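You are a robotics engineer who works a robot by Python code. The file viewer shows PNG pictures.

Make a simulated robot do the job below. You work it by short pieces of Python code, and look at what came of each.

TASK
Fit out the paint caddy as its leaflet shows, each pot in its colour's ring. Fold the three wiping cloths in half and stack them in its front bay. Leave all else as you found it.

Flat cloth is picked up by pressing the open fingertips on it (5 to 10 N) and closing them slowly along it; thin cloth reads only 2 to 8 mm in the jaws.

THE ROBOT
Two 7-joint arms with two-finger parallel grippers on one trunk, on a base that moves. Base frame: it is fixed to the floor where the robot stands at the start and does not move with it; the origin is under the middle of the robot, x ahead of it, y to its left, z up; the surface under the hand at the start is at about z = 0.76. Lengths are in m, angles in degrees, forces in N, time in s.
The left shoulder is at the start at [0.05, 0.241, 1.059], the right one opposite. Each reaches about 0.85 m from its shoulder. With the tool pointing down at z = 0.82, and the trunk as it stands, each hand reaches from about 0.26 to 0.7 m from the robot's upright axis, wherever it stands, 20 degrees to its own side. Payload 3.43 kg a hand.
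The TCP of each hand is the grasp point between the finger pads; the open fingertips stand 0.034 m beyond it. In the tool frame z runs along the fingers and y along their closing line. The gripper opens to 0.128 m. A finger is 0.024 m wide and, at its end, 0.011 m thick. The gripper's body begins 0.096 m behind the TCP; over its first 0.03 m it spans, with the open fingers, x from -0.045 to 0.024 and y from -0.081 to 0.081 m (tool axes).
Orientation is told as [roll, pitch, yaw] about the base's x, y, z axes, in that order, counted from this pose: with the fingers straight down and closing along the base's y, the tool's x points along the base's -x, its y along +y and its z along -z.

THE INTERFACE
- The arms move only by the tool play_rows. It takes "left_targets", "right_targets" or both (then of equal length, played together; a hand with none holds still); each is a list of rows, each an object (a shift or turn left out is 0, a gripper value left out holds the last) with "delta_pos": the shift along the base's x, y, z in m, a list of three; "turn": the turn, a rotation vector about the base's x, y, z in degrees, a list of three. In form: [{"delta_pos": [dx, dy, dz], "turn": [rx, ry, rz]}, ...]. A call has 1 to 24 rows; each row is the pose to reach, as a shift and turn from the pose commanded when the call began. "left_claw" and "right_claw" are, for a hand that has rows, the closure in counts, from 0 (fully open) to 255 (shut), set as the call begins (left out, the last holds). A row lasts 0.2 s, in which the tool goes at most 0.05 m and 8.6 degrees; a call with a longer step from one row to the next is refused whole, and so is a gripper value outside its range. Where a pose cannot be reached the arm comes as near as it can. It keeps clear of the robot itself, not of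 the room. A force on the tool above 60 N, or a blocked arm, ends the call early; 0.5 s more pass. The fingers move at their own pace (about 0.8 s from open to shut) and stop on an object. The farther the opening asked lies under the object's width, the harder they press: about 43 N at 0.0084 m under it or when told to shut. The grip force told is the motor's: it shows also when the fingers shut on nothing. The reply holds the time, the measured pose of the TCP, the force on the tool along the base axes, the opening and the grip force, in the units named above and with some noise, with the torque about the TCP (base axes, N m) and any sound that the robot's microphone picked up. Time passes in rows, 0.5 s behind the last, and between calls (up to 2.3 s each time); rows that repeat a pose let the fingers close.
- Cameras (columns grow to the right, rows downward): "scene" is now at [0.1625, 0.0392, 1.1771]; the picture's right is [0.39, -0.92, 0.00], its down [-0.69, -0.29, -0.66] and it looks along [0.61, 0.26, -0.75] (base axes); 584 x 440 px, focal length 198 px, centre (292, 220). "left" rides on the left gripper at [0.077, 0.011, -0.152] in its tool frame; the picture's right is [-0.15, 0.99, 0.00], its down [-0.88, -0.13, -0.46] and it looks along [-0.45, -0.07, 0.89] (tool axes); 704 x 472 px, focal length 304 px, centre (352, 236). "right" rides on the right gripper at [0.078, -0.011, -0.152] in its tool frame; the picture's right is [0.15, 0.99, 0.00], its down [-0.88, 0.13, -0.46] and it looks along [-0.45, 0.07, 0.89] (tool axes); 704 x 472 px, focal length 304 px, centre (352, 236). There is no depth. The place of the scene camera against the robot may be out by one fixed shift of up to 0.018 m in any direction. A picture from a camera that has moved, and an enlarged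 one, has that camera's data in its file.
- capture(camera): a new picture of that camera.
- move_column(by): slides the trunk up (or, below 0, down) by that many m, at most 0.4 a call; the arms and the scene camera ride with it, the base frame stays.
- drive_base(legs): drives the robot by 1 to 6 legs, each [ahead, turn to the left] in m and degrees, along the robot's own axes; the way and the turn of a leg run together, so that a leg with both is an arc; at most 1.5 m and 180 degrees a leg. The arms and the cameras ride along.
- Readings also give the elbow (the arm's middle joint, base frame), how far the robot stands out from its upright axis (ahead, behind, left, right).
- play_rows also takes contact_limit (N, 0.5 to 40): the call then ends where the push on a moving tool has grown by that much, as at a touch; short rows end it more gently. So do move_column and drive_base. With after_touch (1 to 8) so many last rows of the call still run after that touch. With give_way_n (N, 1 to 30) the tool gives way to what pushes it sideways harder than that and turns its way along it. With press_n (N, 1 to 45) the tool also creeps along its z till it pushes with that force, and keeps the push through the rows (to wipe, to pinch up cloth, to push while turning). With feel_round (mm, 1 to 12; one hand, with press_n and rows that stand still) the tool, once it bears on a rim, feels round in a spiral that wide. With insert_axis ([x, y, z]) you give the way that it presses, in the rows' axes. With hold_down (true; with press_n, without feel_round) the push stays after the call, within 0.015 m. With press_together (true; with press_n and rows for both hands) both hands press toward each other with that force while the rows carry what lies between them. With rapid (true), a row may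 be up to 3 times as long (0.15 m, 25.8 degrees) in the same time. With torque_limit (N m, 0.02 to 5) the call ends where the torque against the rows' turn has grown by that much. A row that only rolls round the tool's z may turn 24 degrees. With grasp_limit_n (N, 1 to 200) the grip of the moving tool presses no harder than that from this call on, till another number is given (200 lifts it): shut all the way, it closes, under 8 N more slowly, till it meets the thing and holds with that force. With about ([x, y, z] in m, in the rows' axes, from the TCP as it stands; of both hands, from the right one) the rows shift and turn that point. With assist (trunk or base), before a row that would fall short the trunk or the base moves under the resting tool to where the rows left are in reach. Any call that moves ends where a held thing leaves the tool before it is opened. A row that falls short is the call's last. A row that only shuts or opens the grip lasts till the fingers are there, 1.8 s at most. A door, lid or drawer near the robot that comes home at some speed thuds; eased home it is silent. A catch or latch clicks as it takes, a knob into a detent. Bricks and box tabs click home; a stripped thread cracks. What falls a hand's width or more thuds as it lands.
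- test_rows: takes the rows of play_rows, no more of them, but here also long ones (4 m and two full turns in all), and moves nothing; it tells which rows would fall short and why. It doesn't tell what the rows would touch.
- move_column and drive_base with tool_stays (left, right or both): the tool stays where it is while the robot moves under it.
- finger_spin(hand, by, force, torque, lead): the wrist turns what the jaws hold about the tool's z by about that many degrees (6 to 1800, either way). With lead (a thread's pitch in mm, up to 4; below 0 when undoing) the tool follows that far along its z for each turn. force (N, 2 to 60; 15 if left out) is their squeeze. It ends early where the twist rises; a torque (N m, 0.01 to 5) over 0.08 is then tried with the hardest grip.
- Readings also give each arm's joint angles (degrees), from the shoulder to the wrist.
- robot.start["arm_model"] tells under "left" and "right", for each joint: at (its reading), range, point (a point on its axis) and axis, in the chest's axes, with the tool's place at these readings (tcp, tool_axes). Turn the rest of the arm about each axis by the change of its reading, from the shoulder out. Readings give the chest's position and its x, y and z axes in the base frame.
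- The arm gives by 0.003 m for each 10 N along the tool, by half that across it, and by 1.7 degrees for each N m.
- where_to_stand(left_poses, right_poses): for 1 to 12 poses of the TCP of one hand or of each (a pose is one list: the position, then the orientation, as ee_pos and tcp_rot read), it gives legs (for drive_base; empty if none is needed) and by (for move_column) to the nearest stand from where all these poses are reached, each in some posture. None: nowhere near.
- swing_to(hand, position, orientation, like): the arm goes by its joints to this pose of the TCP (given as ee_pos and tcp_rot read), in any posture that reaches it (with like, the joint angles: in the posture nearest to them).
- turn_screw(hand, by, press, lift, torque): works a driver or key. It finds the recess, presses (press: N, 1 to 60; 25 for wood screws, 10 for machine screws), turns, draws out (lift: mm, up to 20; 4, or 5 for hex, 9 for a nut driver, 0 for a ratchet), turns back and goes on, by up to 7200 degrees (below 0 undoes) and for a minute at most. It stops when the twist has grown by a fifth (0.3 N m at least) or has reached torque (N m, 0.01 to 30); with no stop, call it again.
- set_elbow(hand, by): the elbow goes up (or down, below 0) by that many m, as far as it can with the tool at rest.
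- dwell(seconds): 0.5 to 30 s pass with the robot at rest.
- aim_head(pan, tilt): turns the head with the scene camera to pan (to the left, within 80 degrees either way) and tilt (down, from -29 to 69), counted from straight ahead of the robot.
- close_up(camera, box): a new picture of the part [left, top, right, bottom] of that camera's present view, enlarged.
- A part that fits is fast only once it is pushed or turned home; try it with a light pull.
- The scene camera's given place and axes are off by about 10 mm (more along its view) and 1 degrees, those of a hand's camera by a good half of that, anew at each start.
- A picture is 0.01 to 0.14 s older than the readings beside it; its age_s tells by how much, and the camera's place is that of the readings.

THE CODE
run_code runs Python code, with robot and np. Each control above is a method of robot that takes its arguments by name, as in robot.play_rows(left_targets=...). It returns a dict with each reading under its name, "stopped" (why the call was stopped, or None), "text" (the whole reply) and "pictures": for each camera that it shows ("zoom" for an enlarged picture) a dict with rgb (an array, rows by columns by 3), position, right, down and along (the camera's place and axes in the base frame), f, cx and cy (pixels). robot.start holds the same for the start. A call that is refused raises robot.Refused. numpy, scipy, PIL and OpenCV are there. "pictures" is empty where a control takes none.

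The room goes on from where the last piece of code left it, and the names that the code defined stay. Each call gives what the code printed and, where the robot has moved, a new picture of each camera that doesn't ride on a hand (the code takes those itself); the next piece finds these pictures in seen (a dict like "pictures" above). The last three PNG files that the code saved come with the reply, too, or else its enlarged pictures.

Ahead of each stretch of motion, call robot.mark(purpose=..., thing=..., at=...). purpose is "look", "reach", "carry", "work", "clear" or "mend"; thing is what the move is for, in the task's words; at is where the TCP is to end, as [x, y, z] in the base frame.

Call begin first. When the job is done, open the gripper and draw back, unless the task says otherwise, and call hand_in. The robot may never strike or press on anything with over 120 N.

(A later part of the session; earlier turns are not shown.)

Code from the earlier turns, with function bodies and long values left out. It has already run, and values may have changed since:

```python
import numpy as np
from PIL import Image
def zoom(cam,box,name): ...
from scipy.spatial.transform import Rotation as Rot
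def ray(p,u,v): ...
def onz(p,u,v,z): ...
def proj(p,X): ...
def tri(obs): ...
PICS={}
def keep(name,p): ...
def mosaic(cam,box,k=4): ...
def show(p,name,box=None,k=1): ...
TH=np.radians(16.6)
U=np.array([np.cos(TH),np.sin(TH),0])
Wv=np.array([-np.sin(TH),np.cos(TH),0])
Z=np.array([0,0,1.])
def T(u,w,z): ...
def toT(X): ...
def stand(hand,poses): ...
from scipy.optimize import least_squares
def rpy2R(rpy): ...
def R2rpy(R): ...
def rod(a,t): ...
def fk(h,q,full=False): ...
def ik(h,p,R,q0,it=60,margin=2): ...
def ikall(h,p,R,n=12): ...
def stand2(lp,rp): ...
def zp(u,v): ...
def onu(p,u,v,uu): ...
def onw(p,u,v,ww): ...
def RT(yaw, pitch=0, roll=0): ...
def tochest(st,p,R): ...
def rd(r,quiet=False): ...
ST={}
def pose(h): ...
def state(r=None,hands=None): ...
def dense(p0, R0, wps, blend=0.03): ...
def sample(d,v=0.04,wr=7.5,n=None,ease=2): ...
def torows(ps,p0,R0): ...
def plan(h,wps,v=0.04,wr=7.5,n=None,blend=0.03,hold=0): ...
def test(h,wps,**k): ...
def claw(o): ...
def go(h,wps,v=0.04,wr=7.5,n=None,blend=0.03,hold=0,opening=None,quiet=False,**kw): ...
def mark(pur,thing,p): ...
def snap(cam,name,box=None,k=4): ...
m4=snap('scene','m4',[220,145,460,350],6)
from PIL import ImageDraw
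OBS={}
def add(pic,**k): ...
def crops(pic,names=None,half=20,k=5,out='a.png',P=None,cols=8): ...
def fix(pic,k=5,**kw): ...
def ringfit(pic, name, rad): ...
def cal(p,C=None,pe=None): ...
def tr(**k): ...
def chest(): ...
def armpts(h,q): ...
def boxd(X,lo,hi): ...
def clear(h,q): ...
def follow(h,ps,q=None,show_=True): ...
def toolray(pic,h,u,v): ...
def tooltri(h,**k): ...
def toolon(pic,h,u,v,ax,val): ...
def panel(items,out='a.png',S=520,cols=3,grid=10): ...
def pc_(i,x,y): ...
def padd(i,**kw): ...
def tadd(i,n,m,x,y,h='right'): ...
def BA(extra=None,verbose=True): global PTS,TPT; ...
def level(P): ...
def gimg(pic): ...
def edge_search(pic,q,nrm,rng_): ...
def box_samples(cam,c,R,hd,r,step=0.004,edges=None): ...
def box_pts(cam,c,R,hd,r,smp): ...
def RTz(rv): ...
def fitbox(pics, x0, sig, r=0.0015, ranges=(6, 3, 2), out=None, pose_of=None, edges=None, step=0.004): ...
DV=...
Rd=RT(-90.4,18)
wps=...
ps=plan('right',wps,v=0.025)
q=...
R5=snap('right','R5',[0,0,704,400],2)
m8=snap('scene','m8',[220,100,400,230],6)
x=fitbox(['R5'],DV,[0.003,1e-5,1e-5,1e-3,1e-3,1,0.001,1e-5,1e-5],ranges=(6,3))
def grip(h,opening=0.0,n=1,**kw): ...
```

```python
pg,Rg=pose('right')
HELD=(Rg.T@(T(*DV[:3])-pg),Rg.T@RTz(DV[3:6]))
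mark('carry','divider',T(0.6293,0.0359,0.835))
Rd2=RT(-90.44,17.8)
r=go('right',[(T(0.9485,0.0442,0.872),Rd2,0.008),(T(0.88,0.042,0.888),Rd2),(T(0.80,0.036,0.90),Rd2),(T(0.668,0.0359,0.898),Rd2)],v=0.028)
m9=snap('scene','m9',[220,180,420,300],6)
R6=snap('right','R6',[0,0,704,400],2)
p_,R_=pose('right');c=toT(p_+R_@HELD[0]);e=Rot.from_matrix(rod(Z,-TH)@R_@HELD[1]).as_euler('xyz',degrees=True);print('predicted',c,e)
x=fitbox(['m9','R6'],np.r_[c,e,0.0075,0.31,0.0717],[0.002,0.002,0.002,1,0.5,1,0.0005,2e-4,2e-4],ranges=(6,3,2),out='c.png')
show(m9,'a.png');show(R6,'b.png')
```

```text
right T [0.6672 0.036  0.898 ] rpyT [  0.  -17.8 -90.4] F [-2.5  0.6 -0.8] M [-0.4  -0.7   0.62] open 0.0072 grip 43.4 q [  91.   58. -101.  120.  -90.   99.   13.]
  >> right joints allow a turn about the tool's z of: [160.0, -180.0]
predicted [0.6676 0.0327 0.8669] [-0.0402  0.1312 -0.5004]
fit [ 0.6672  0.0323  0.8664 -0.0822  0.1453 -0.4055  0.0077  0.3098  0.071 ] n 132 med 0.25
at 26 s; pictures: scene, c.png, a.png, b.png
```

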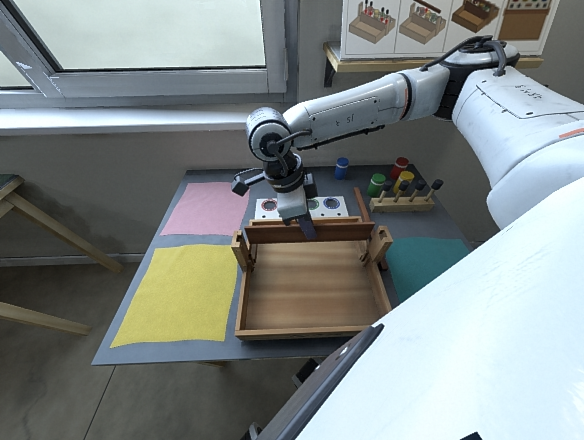

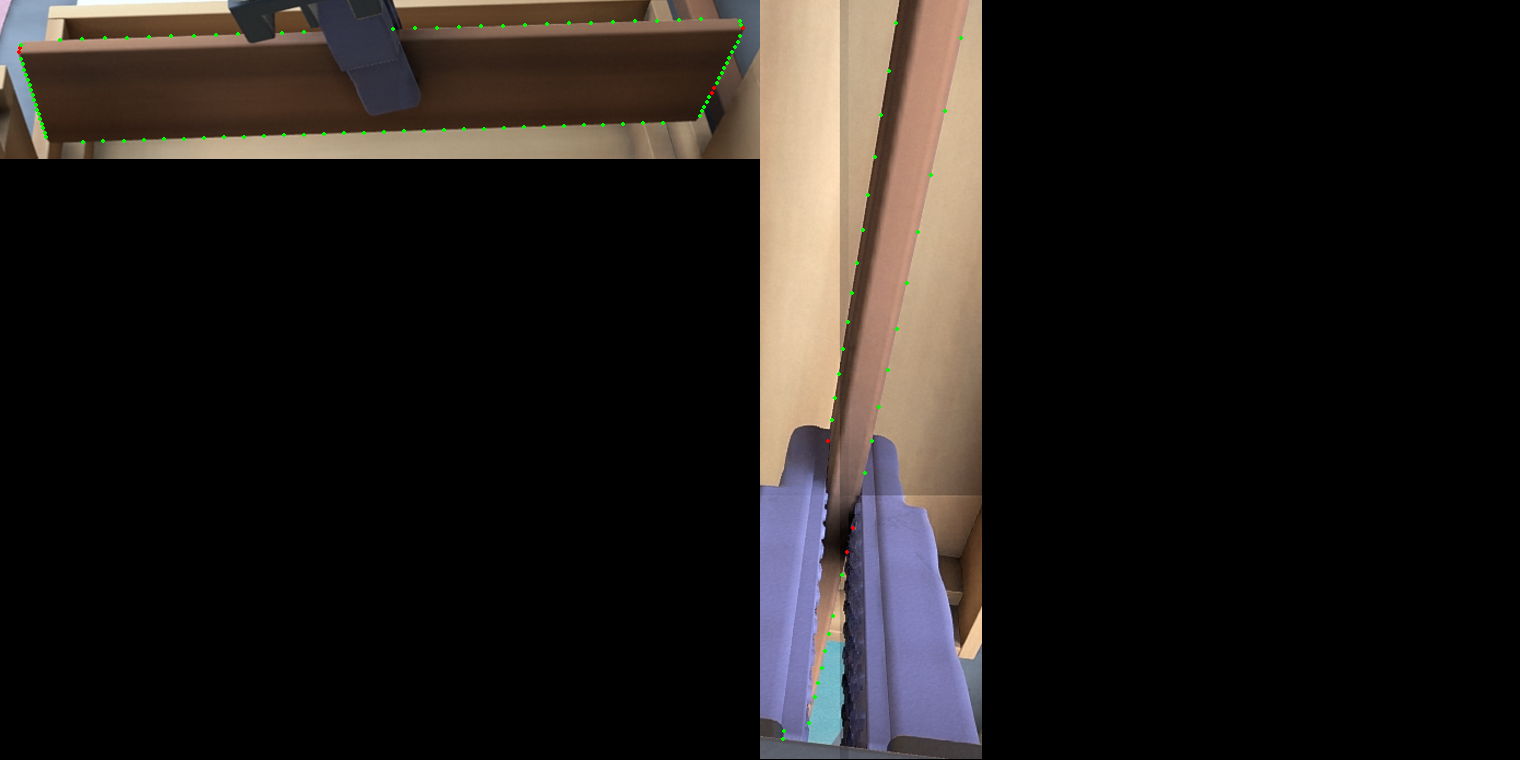

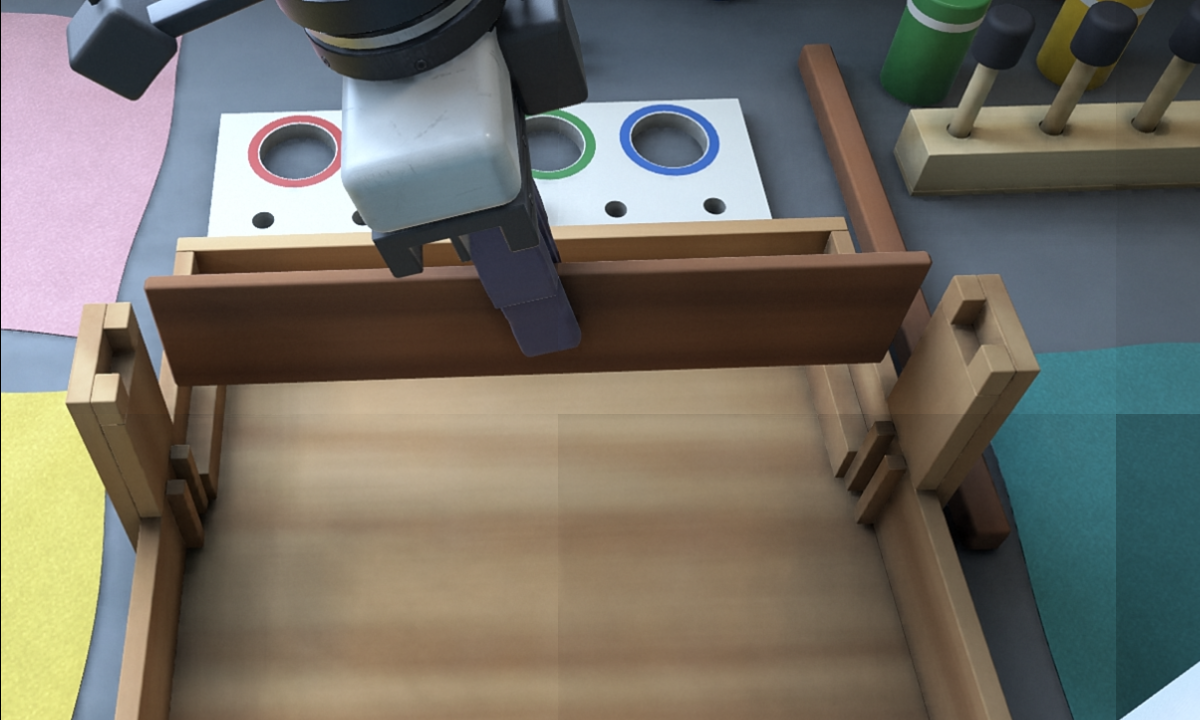

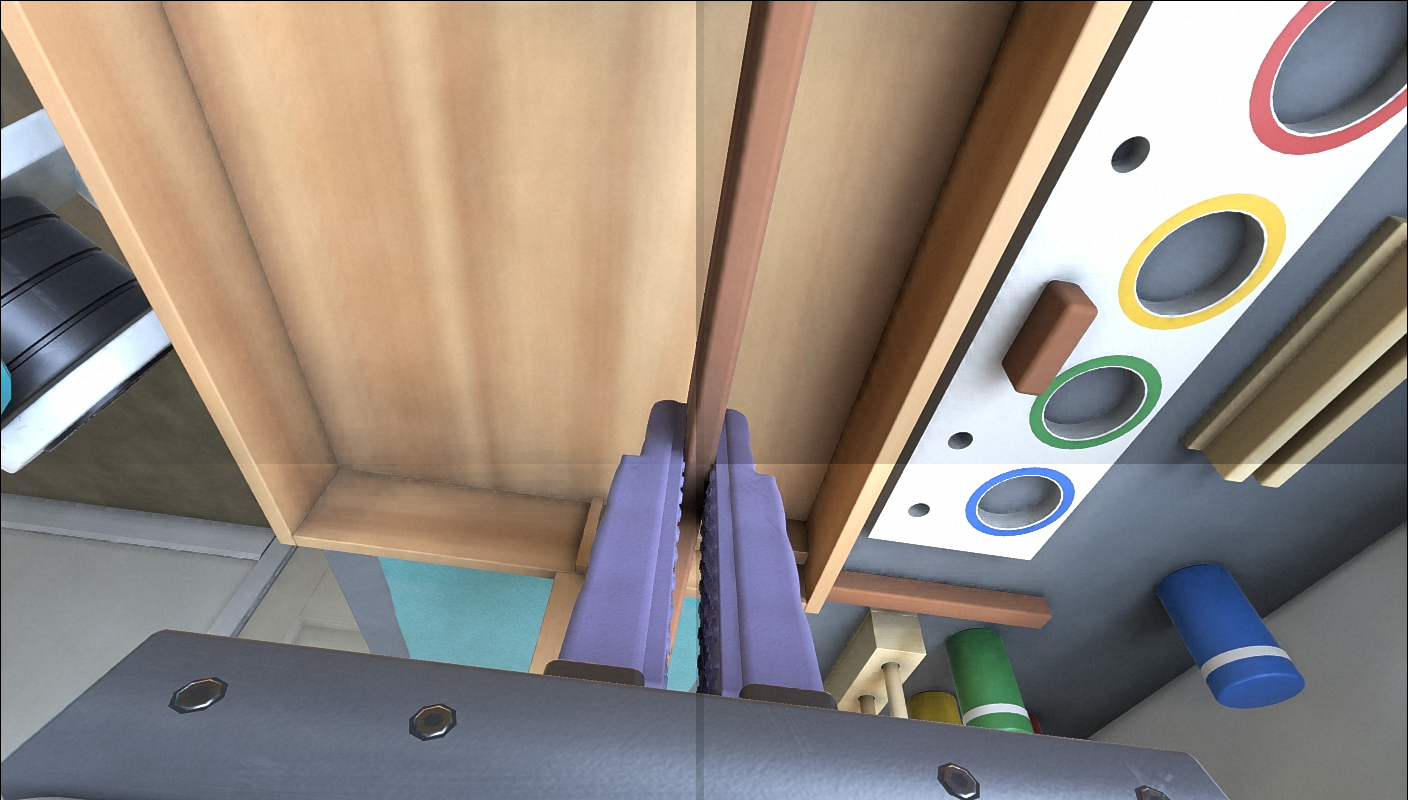

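```python
p_,R_=pose('right');o=toT(p_)-x[:3]
tu,tw=0.62975+o[0],0.0326+o[1]
r=go('right',[(T(tu,tw,0.895),None,0.006),(T(tu,tw,0.8325),None)],v=0.008,contact_limit=7)
m10=snap('scene','m10',[220,180,420,300],6)
show(m10,'a.png')
```

```text
STOPPED: stopped in row 14 (right hand): the force on the tool changed by as much as was asked; the commanded pose now lies on the row's line, as far along as the tool got
right T [0.6305 0.0364 0.8358] rpyT [  0.  -17.7 -90.3] F [-0.9  0.7  0.2] M [-0.33 -0.06  0.17] open 0.0072 grip 43.5 q [  83.   55. -104.  123.  -99.   92.   20.]
  >> right joints allow a turn about the tool's z of: [150.0, -190.0] | stopped in row 14 (right hand): the force on the tool changed by as much as was asked; the commanded pose now lies on the row's line, as far along as the tool got
at 31 s; pictures: scene, a.png
```

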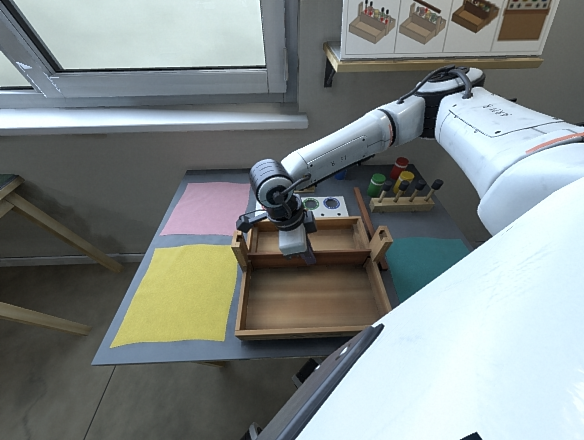

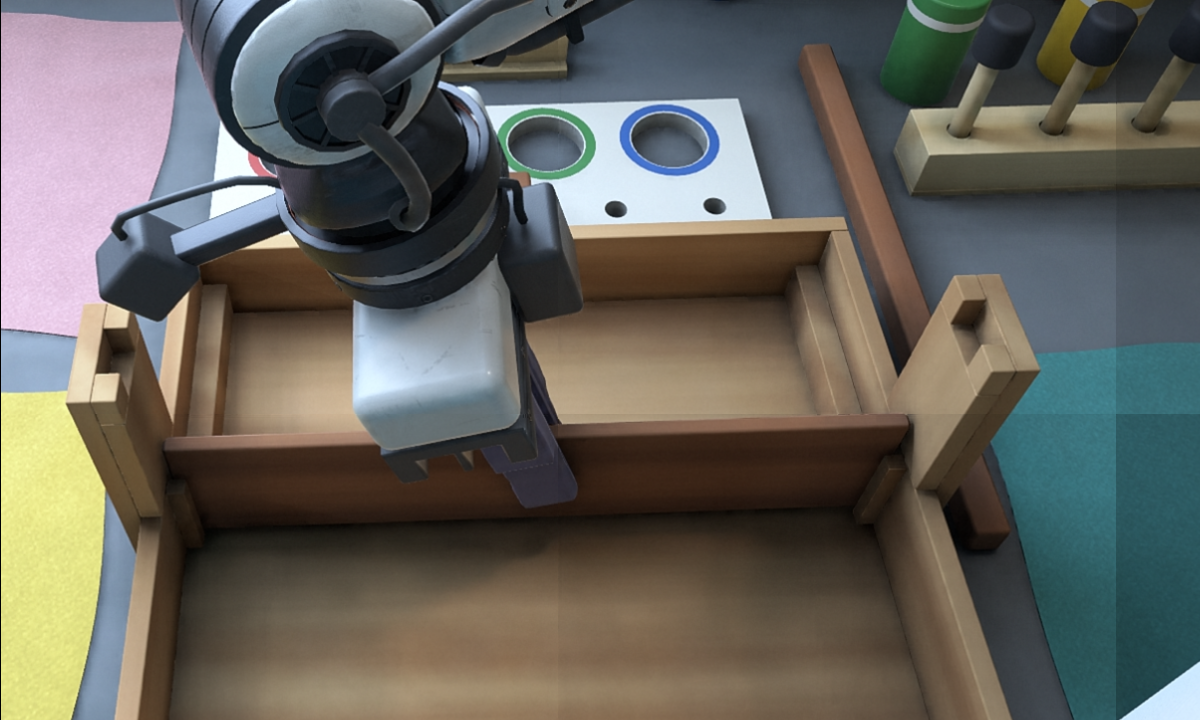

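```python
print('floor at rib foot',toT(onu(cal(m4),203,756,0.6191)),toT(onu(cal(m4),856,735,0.617)))
mark('work','divider',T(0.6305,0.0364,0.835))
r=rd(robot.play_rows(right_targets=[{'delta_pos':[0,0,-0.002]},{'delta_pos':[0,0,-0.004]},{'delta_pos':[0,0,-0.004]},{'delta_pos':[0,0,-0.004]}]))
PL=fitbox(['m4','m3','R3','R4','R5','R6'],[0.8408,0.0375,0.766,0,0,-0.4,0.105,0.310,0.011],[0.003,0.003,0.003,0.3,0.3,1,0.002,0.002,0.002],r=0.0003,ranges=(4,3,2),out='a.png',edges={p:[(0,-1,1),(0,1,1),(1,1,1),(1,1,-1)] for p in ['m4','m3','R3','R4','R5','R6']},step=0.006)
KN=fitbox(['m4','m3','R3','R4','R5','R6'],[0.809,0.0378,0.783,0,0,-0.4,0.012,0.04,0.024],[0.003,0.003,0.003,0.1,0.1,0.1,0.003,0.003,0.003],r=0.002,ranges=(8,4,2),out='b.png',step=0.002)
```

```text
floor at rib foot [0.6191 0.1811 0.7685] [ 0.617  -0.1163  0.7664]
right T [0.6304 0.0364 0.8358] rpyT [  0.1 -17.7 -90.4] F [-0.4 -3.8 10.8] M [0.59 0.   0.24] open 0.0072 grip 43.3 q [  82.   55. -104.  122.  -99.   92.   20.]
  >> right joints allow a turn about the tool's z of: [150.0, -190.0]
fit [ 0.8407  0.0377  0.7659 -0.0227 -0.1159 -0.3889  0.105   0.3102  0.0121] n 363 med 0.26
fit [ 0.8118  0.038   0.7838  0.0215  0.0768 -0.3875  0.0136  0.0434  0.0231] n 374 med 0.26
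at 32 s; pictures: scene
```

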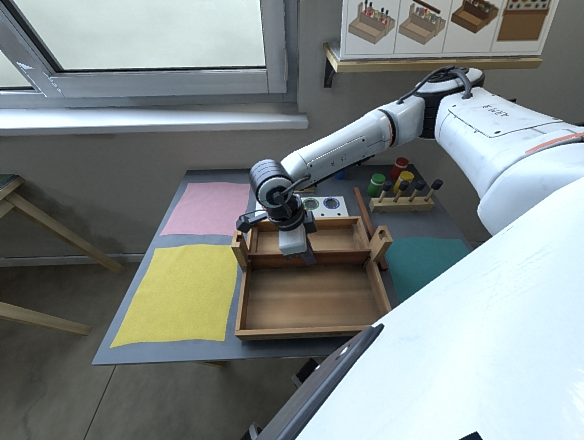

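```python
mark('clear','divider',T(0.6305,0.0364,0.885))
r=rd(robot.play_rows(right_targets=[{'delta_pos':[0,0,0.0035]}]*3,right_claw=claw(0.042)),quiet=True)
print(ST['right_opening'])
mark('reach','ring plate',T(0.8118,0.038,0.809))
Rp=RT(-90.39,0)
r=go('right',[(T(0.6305,0.0364,0.892),RT(-90.4,15),0.015),(T(0.72,0.038,0.892),RT(-90.4,6),0.04),(T(0.8118,0.038,0.875),Rp,0.025),(T(0.8118,0.038,0.809),Rp)],v=0.03)
R7=snap('right','R7',[0,0,704,400],2)
m11=snap('scene','m11',[220,160,420,300],6)
show(R7,'a.png');show(m11,'b.png')
x=fitbox(['R7'],KN,[0.003,1e-4,1e-4,1e-3,1e-3,0.5,0.001,1e-5,1e-5],r=0.002,ranges=(6,3),step=0.002)
```

```text
0.0422
right T [0.8111 0.0375 0.8094] rpyT [ -0.   -0.2 -90.5] F [0.2 2.1 0.9] M [-0.49  0.08  0.09] open 0.0422 grip 0.1 q [ 79.  65. -99.  94. -96.  72. -19.]
  >> right joints allow a turn about the tool's z of: [190.0, -150.0]
fit [ 0.8116  0.038   0.7838  0.0215  0.0768 -0.3991  0.014   0.0434  0.0231] n 64 med 0.25
at 35 s; pictures: scene, a.png, b.png
```

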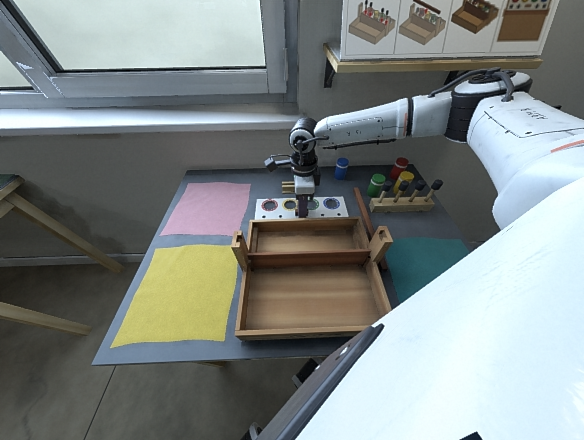

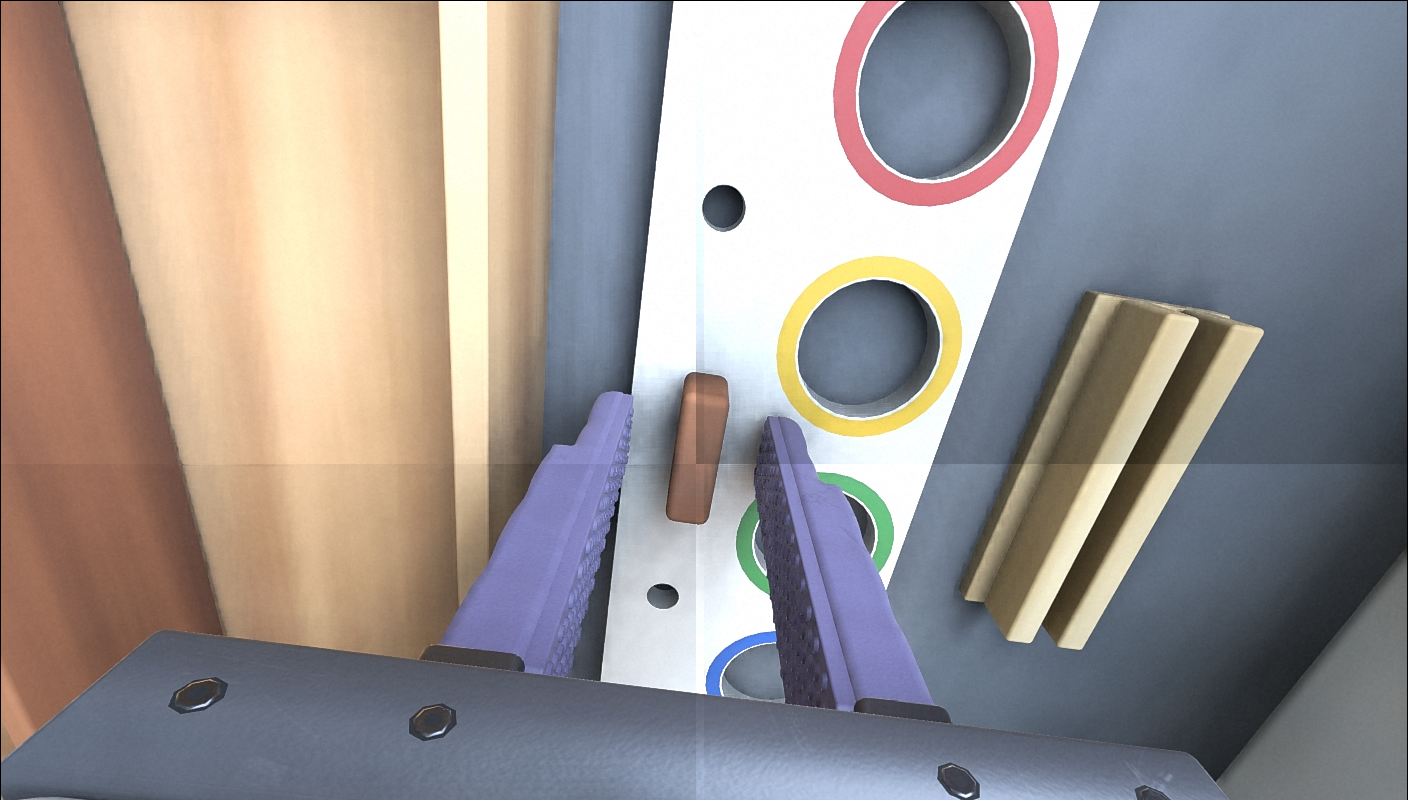

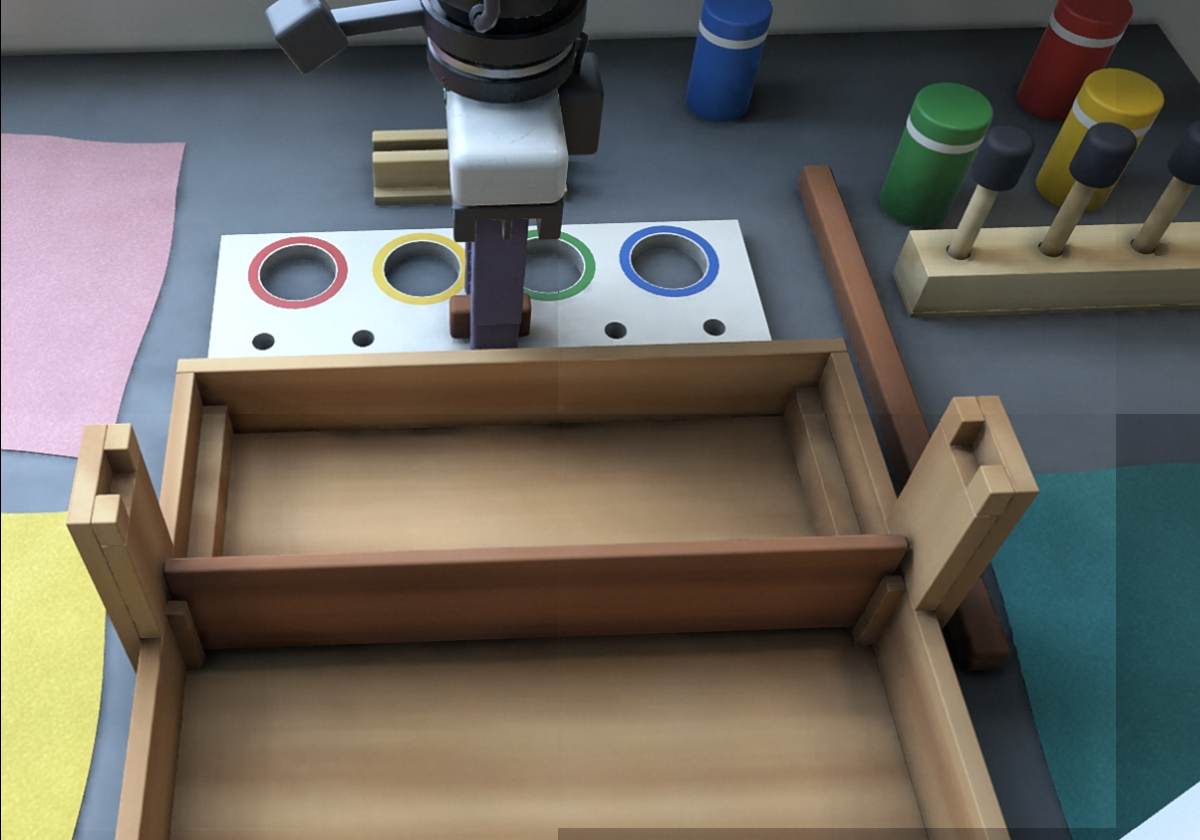

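```python
def reproj(pic,names,half=20,k=5,out='a.png',P=None):
    P=P or PTS;old={n:dict(OBS.get(n,{})) for n in names}
    for n in names: OBS.setdefault(n,{})[pic]=tuple(proj(cal(PICS[pic]),P[n])[0])
    crops(pic,names,half,k,out)
    for n in names: OBS[n]=old[n]
reproj('m11',['cBL','cBR','lpOF','lpIF','rpIB','rpOF','plBL','plBR'],out='a.png')
def fitline(pic,A,B,rg=4,n=25):
    cam=cal(PICS[pic]);X=A+(B-A)*np.linspace(0,1,n)[:,None];q=proj(cam,X);t=proj(cam,X+1e-3*(B-A))-q;t/=np.linalg.norm(t,axis=1)[:,None]
    e,ok=edge_search(pic,q,np.stack([-t[:,1],t[:,0]],1),rg)
    return np.array([toT(onz(cam,u,v,A[2])) for u,v in e[ok]])
for pic in['m4','m11','R4','R7','R6']:
    for u0 in (0.749,0.7575):
        e=fitline(pic,T(u0-0.001,-0.1,0.82),T(u0+0.001,0.16,0.82),rg=5)
        if len(e)>5: print(pic,u0,len(e),np.median(e[:,0]-0.0072*(e[:,1]-0.0326)).round(4))
r=grip('right',0.0)
```

```text
m4 0.749 25 0.7491
m4 0.7575 23 0.7576
m11 0.749 25 0.7486
m11 0.7575 24 0.7572
R4 0.749 25 0.7486
R4 0.7575 25 0.7576
R7 0.749 14 0.7485
R7 0.7575 12 0.7574
R6 0.749 23 0.7492
R6 0.7575 24 0.7579
right T [0.8114 0.0374 0.8093] rpyT [ -0.   -0.2 -90.5] F [-0.7  1.1  0.9] M [-0.19 -0.08  0.17] open 0.0133 grip 43.2 q [ 79.  65. -99.  94. -96.  72. -19.]
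  >> right joints allow a turn about the tool's z of: [190.0, -150.0]
at 36 s; pictures: scene, a.png
```

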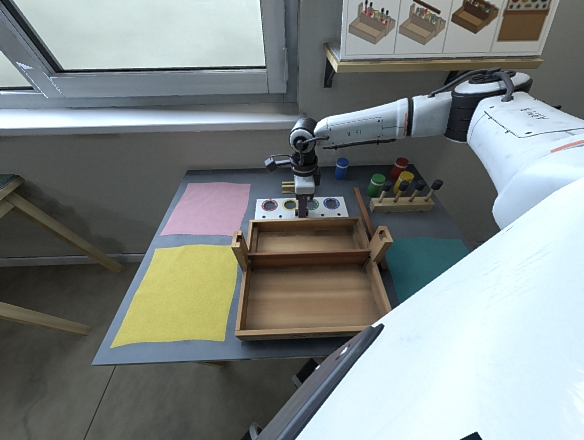

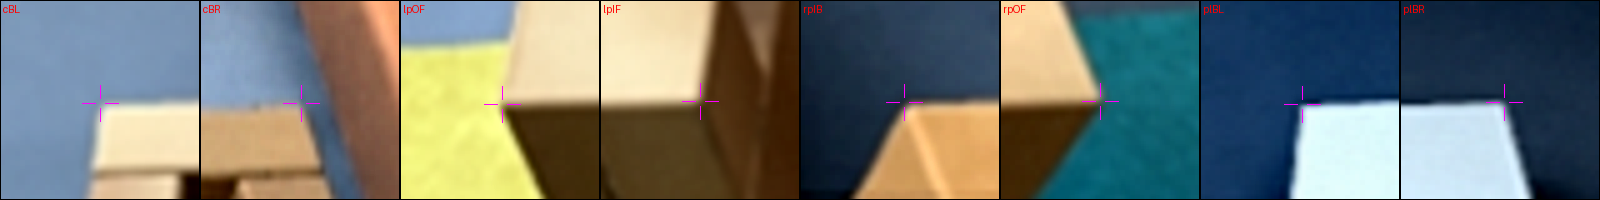

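```python
pg,Rg=pose('right')
HELD=(Rg.T@(T(*PL[:3])-pg),Rg.T@RTz(PL[3:6]))
o=toT(pg)-PL[:3]
mark('carry','ring plate',T(0.6951+o[0],0.0321+o[1],0.842))
r=go('right',[(T(*toT(pg)[:2],0.886),None,0.018),(T(0.6951+o[0]+0.012,0.0321+o[1],0.880),None)],v=0.025)
m12=snap('scene','m12',[220,180,420,300],6)
R8=snap('right','R8',[0,0,704,400],2)
def predict():
    p_,R_=pose('right');c=toT(p_+R_@HELD[0]);e=Rot.from_matrix(rod(Z,-TH)@R_@HELD[1]).as_euler('xyz',degrees=True);print('predicted',c,e);return np.r_[c,e]
x=fitbox(['m12','R8'],np.r_[predict(),PL[6:]],[0.002,0.002,0.002,1,2,1,1e-4,1e-4,1e-4],r=0.0003,ranges=(6,3,2),out='c.png',edges={p:[(0,-1,1),(0,1,1),(1,1,1),(1,1,-1)] for p in ['m12','R8']},step=0.006)
show(m12,'a.png')
```

```text
right T [0.6777 0.0322 0.8801] rpyT [ -0.   -0.2 -90.5] F [-0.7  1.2 -1.9] M [-0.17  0.16 -0.07] open 0.0133 grip 43.5 q [ 87.  74. -98. 127. -97.  82.   4.]
  >> right joints allow a turn about the tool's z of: [160.0, -170.0]
predicted [0.707  0.0325 0.8367] [-0.0227 -0.1159 -0.3889]
fit [ 0.7069  0.0327  0.8364 -0.1066  0.2327 -0.4595  0.105   0.3102  0.0121] n 103 med 0.23
at 39 s; pictures: scene, c.png, a.png
```

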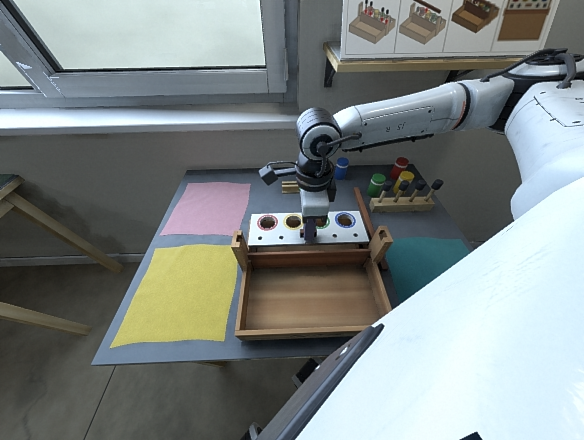

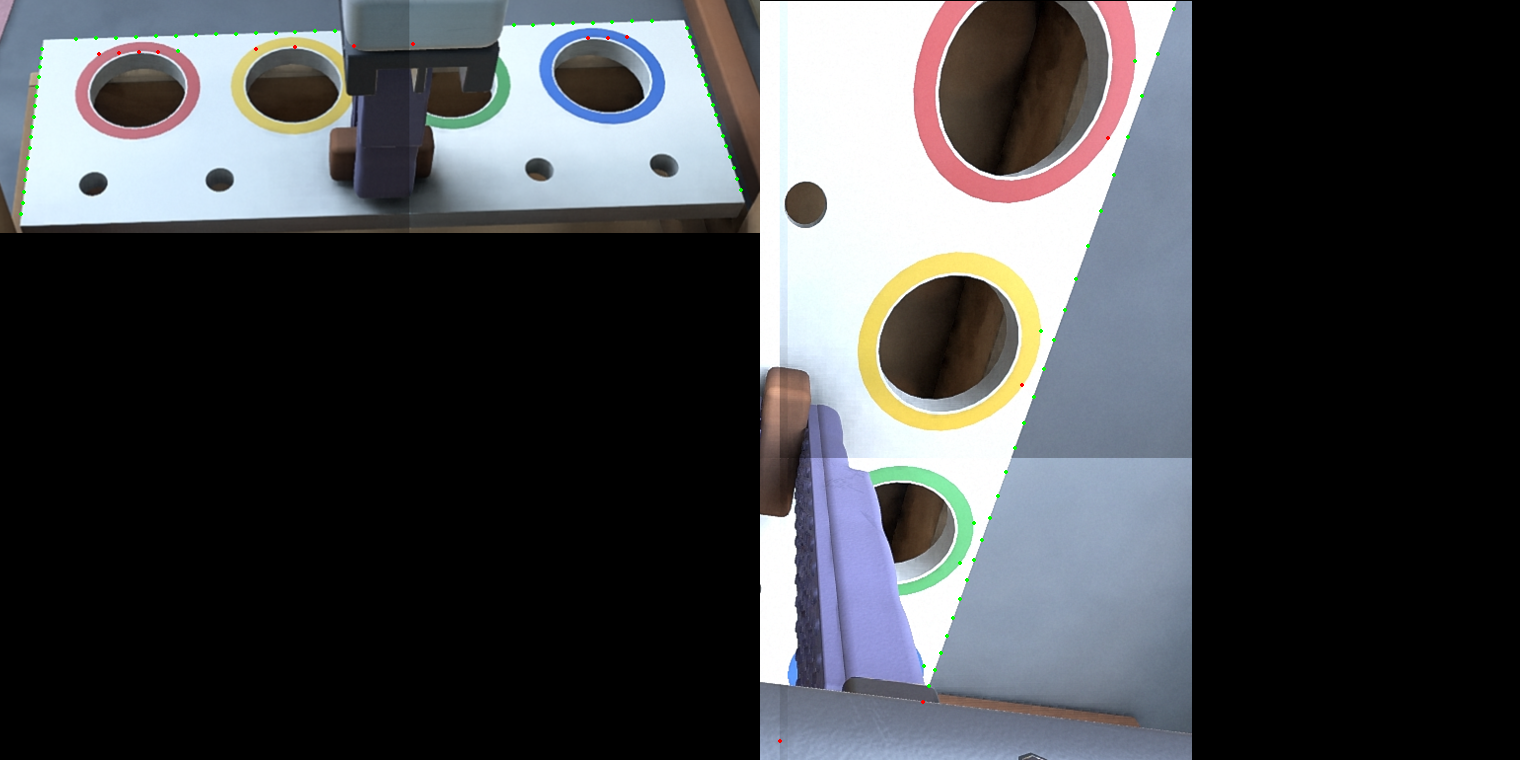

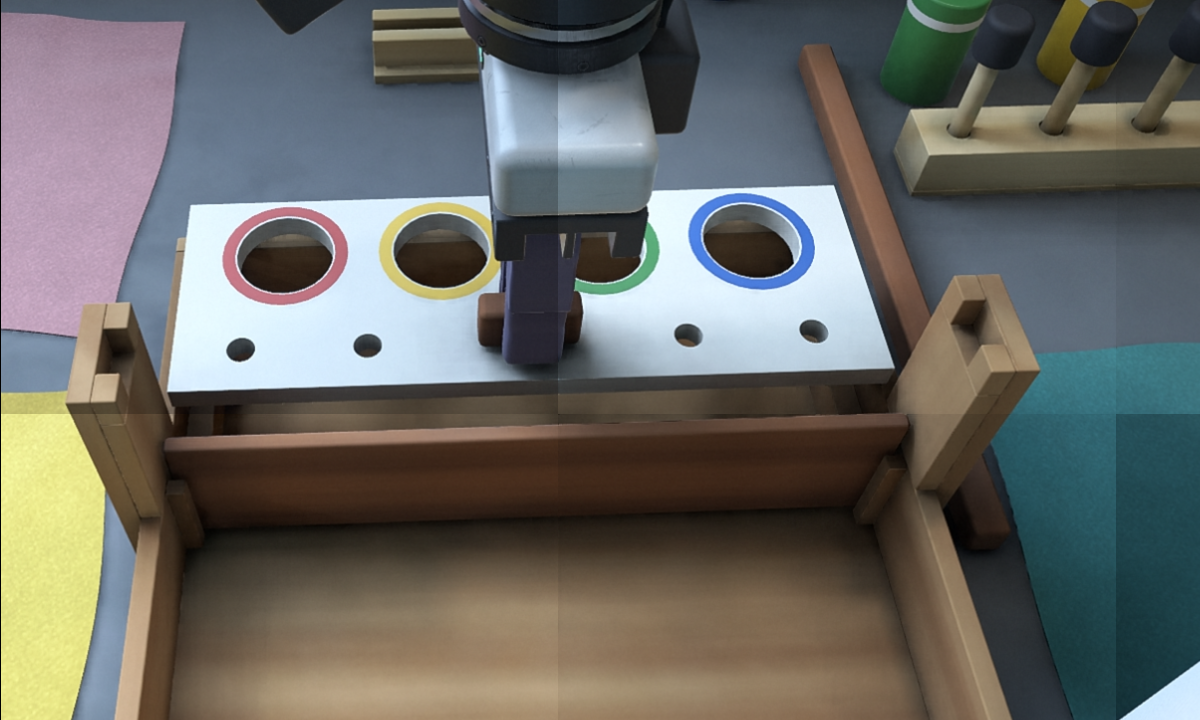

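```python
p_,R_=pose('right');o=toT(p_)-x[:3]
tu,tw=0.6951+o[0],0.0321+o[1]
r=go('right',[(T(tu,tw,0.877),None,0.003),(T(tu,tw,0.8385),None)],v=0.006,contact_limit=8)
m13=snap('scene','m13',[220,180,420,300],6)
show(m13,'a.png');predict()
```

```text
STOPPED: stopped in row 10 (right hand): the force on the tool changed by as much as was asked; the commanded pose now lies on the row's line, as far along as the tool got
right T [0.6662 0.0317 0.8436] rpyT [ -0.1  -0.2 -90.5] F [ 0.8 -0.9 -1. ] M [-0.05  0.14  0.25] open 0.0133 grip 43.0 q [  82.   72. -100.  127. -103.   78.    7.]
  >> right joints allow a turn about the tool's z of: [160.0, -180.0] | stopped in row 10 (right hand): the force on the tool changed by as much as was asked; the commanded pose now lies on the row's line, as far along as the tool got
predicted [0.6955 0.032  0.8002] [-0.0225 -0.0159 -0.3892]
at 41 s; pictures: scene, a.png
```

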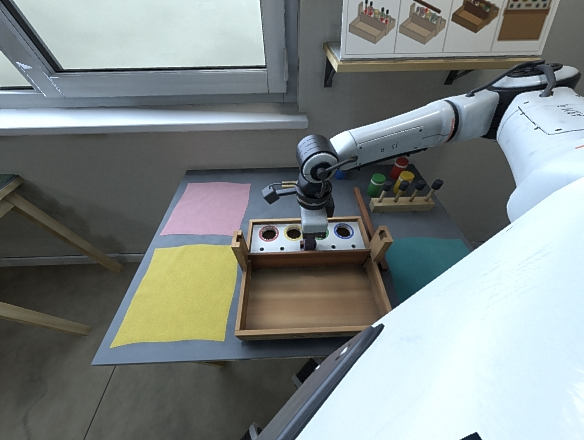

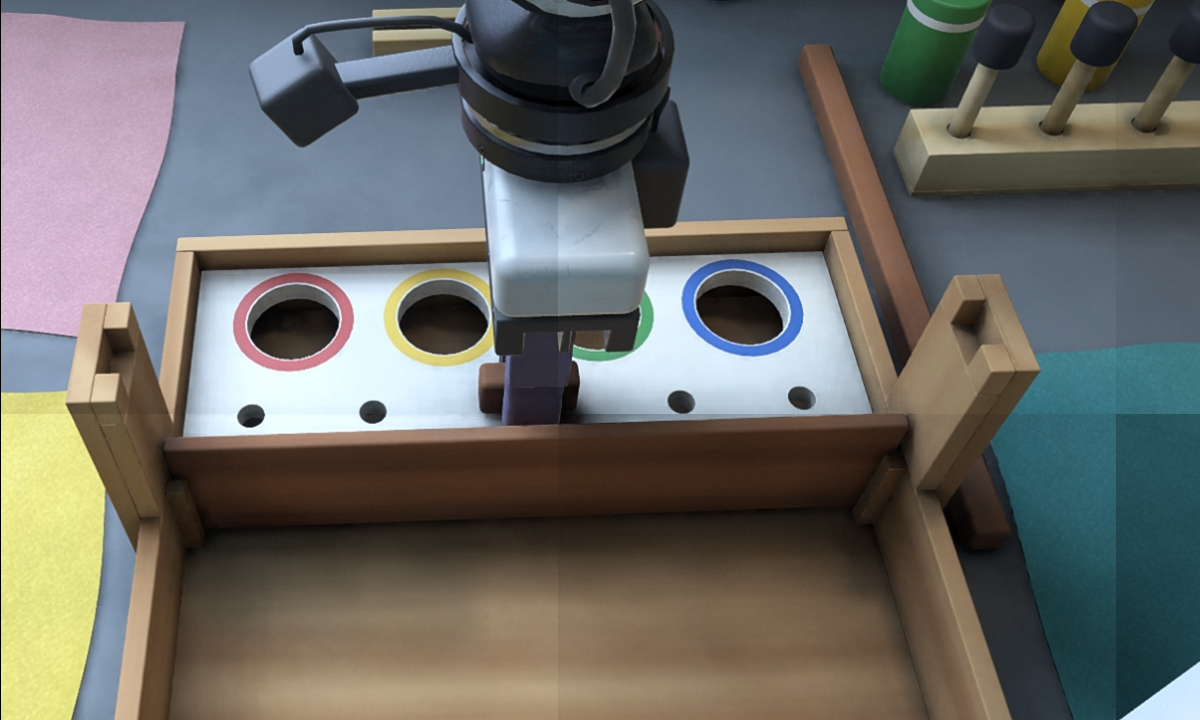

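```python
def cyl_pts(cam,c,ax,r,hs):
    # side outlines of a cylinder through c along ax, at offsets hs
    out=[];nr=[]
    v=c-cam['position'];v=v-ax*(v@ax);D=np.linalg.norm(v);v/=D;s=np.cross(ax,v)
    for sg in(-1,1):
        n=-v*(r/D)+sg*s*np.sqrt(1-(r/D)**2)
        X=c+r*n+np.outer(hs,ax);q=proj(cam,X);t=proj(cam,X+1e-3*ax)-q;t/=np.linalg.norm(t,axis=1)[:,None]
        out.append(q);nr.append(np.stack([-t[:,1],t[:,0]],1))
    return np.concatenate(out),np.concatenate(nr)
def tile(ims,out,S=380,cols=4):
    W=Image.new('RGB',(S*min(cols,len(ims)),S*((len(ims)+cols-1)//cols)))
    for i,im in enumerate(ims): W.paste(im,(S*(i%cols),S*(i//cols)))
    W.save(out)
VIS=[]
def overlay(p,q,good,S=380):
    lo=np.maximum(q.min(0)-30,0).astype(int);hi=(q.max(0)+30).astype(int)
    im=Image.fromarray(PICS[p]['rgb']).crop((*lo,*hi));k=min(S/im.width,S/im.height);im=im.resize((int(im.width*k),int(im.height*k)),Image.BICUBIC);d=ImageDraw.Draw(im)
    for a,g in zip(q,good):
        xx,yy=(a-lo+0.5)*k;d.ellipse([xx-1.2,yy-1.2,xx+1.2,yy+1.2],fill=(0,255,255) if g else (255,0,255))
    d.text((2,2),p,fill=(255,255,0));VIS.append(im)
def fitcyl(pics,x0,z0,parts,sig=(0.004,0.004,0.05,0.05,0.002,0.002),ranges=(7,3,2),vis=True):
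    # x = u,w at z0, lean u, lean w, radii; parts = list of height ranges above z0
    x0=np.array(x0,float);x=x0.copy();sig=np.array(sig[:len(x0)]);cams={p:cal(PICS[p]) for p in pics}
    def pts(x,p):
        ax=T(x[2],x[3],1);ax/=np.linalg.norm(ax)
        o=[cyl_pts(cams[p],T(x[0],x[1],z0),ax,x[4+i],np.linspace(a,b,max(4,int((b-a)/0.0025)))) for i,(a,b) in enumerate(parts)]
        return np.concatenate([k[0] for k in o]),np.concatenate([k[1] for k in o])
    for rg in ranges:
        data={p:edge_search(p,*pts(x,p),rg) for p in pics}
        def res(x):
            o=[]
            for p,(e,ok) in data.items():
                q,n=pts(x,p);o.append(((e-q)*n).sum(1)[ok])
            return np.concatenate(o)
        def full(x):
            e=res(x)/(0.5 if rg<4 else 1.5);return np.r_[np.sign(e)*np.sqrt(np.log1p(e*e)),(x-x0)/sig]
        x=least_squares(full,x,x_scale=sig).x
    e=res(x);print('cyl',x.round(4),'n',len(e),'inl',int((np.abs(e)<0.8).sum()))
    if vis:
        for p,(e,ok) in data.items():
            q,n=pts(x,p);overlay(p,q,ok&(np.abs(((e-q)*n).sum(1))<0.8))
    return x
def fitcirc(pics,x0,sig=(0.003,0.003,0.002,0.001),ranges=(6,3,2),arc=(0,360),vis=True):
    x0=np.array(x0,float);x=x0.copy();sig=np.array(sig);cams={p:cal(PICS[p]) for p in pics};A=np.radians(np.linspace(*arc,48,endpoint=False))
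    def pts(x,p):
        f=lambda A:proj(cams[p],T(*x[:3])+x[3]*(np.outer(np.cos(A),U)+np.outer(np.sin(A),Wv)))
        q=f(A);t=f(A+0.01)-f(A-0.01);t/=np.linalg.norm(t,axis=1)[:,None];return q,np.stack([-t[:,1],t[:,0]],1)
    for rg in ranges:
        data={p:edge_search(p,*pts(x,p),rg) for p in pics}
        def res(x):
            o=[]
            for p,(e,ok) in data.items():
                q,n=pts(x,p);o.append(((e-q)*n).sum(1)[ok])
            return np.concatenate(o)
        def full(x):
            e=res(x)/(0.5 if rg<4 else 1.5);return np.r_[np.sign(e)*np.sqrt(np.log1p(e*e)),(x-x0)/sig]
        x=least_squares(full,x,x_scale=sig).x
    e=res(x);print('circ',x.round(4),'n',len(e),'inl',int((np.abs(e)<0.8).sum()))
    if vis:
        for p,(e,ok) in data.items():
            q,n=pts(x,p);overlay(p,q,ok&(np.abs(((e-q)*n).sum(1))<0.8))
    return x
POT={}
VIS=[]
for n,pics,uw in [('blue',['m11','m3','R3','R6'],(1.016,-0.130)),('green',['m11','m3','R3','R6'],(0.912,-0.234)),('yellow',['m11','m3','R3'],(0.920,-0.336)),('red',['m4','m3','R3'],(1.007,-0.355))]:
    POT[n]=fitcyl(pics,[*uw,0,0,0.0205,0.021],0.76,[(0.005,0.055),(0.066,0.075)],sig=(0.004,0.004,1e-4,1e-4,0.002,0.002))
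tile(VIS,'a.png')
print('tops',tr(m4=(737,94),m3=(878,87),R3=(1043,449)),tr(m4=(953,197),m3=(1035,153),R3=(854,556)))
print('hole radius');fitcirc(['R7','R4'],[*toT(PTS['rY'])[:2],0.7718,0.022],vis=False,ranges=(3,2));fitcirc(['R7','R4'],[*toT(PTS['h2'])[:2],0.7718,0.0065],vis=False,ranges=(3,2))
```

```text
cyl [ 1.0158 -0.1309  0.      0.      0.0212  0.0213] n 176 inl 157
cyl [ 0.9122 -0.2336 -0.     -0.      0.0205  0.0212] n 172 inl 134
cyl [ 0.9197 -0.3355  0.      0.      0.0212  0.0217] n 113 inl 99
cyl [ 1.0054 -0.3538  0.      0.      0.0213  0.0213] n 114 inl 106
tops (array([ 1.0161, -0.1301,  0.836 ]), [[-0.1, -0.3], [-0.7, 0.6], [-0.2, 1.0]]) (array([ 0.913 , -0.2341,  0.8351]), [[0.9, -2.6], [0.1, 1.4], [-0.2, -0.8]])
hole radius
circ [0.8606 0.0742 0.7733 0.0219] n 96 inl 95
circ [0.8092 0.1083 0.7725 0.0061] n 96 inl 96
at 41 s; pictures: a.png
```

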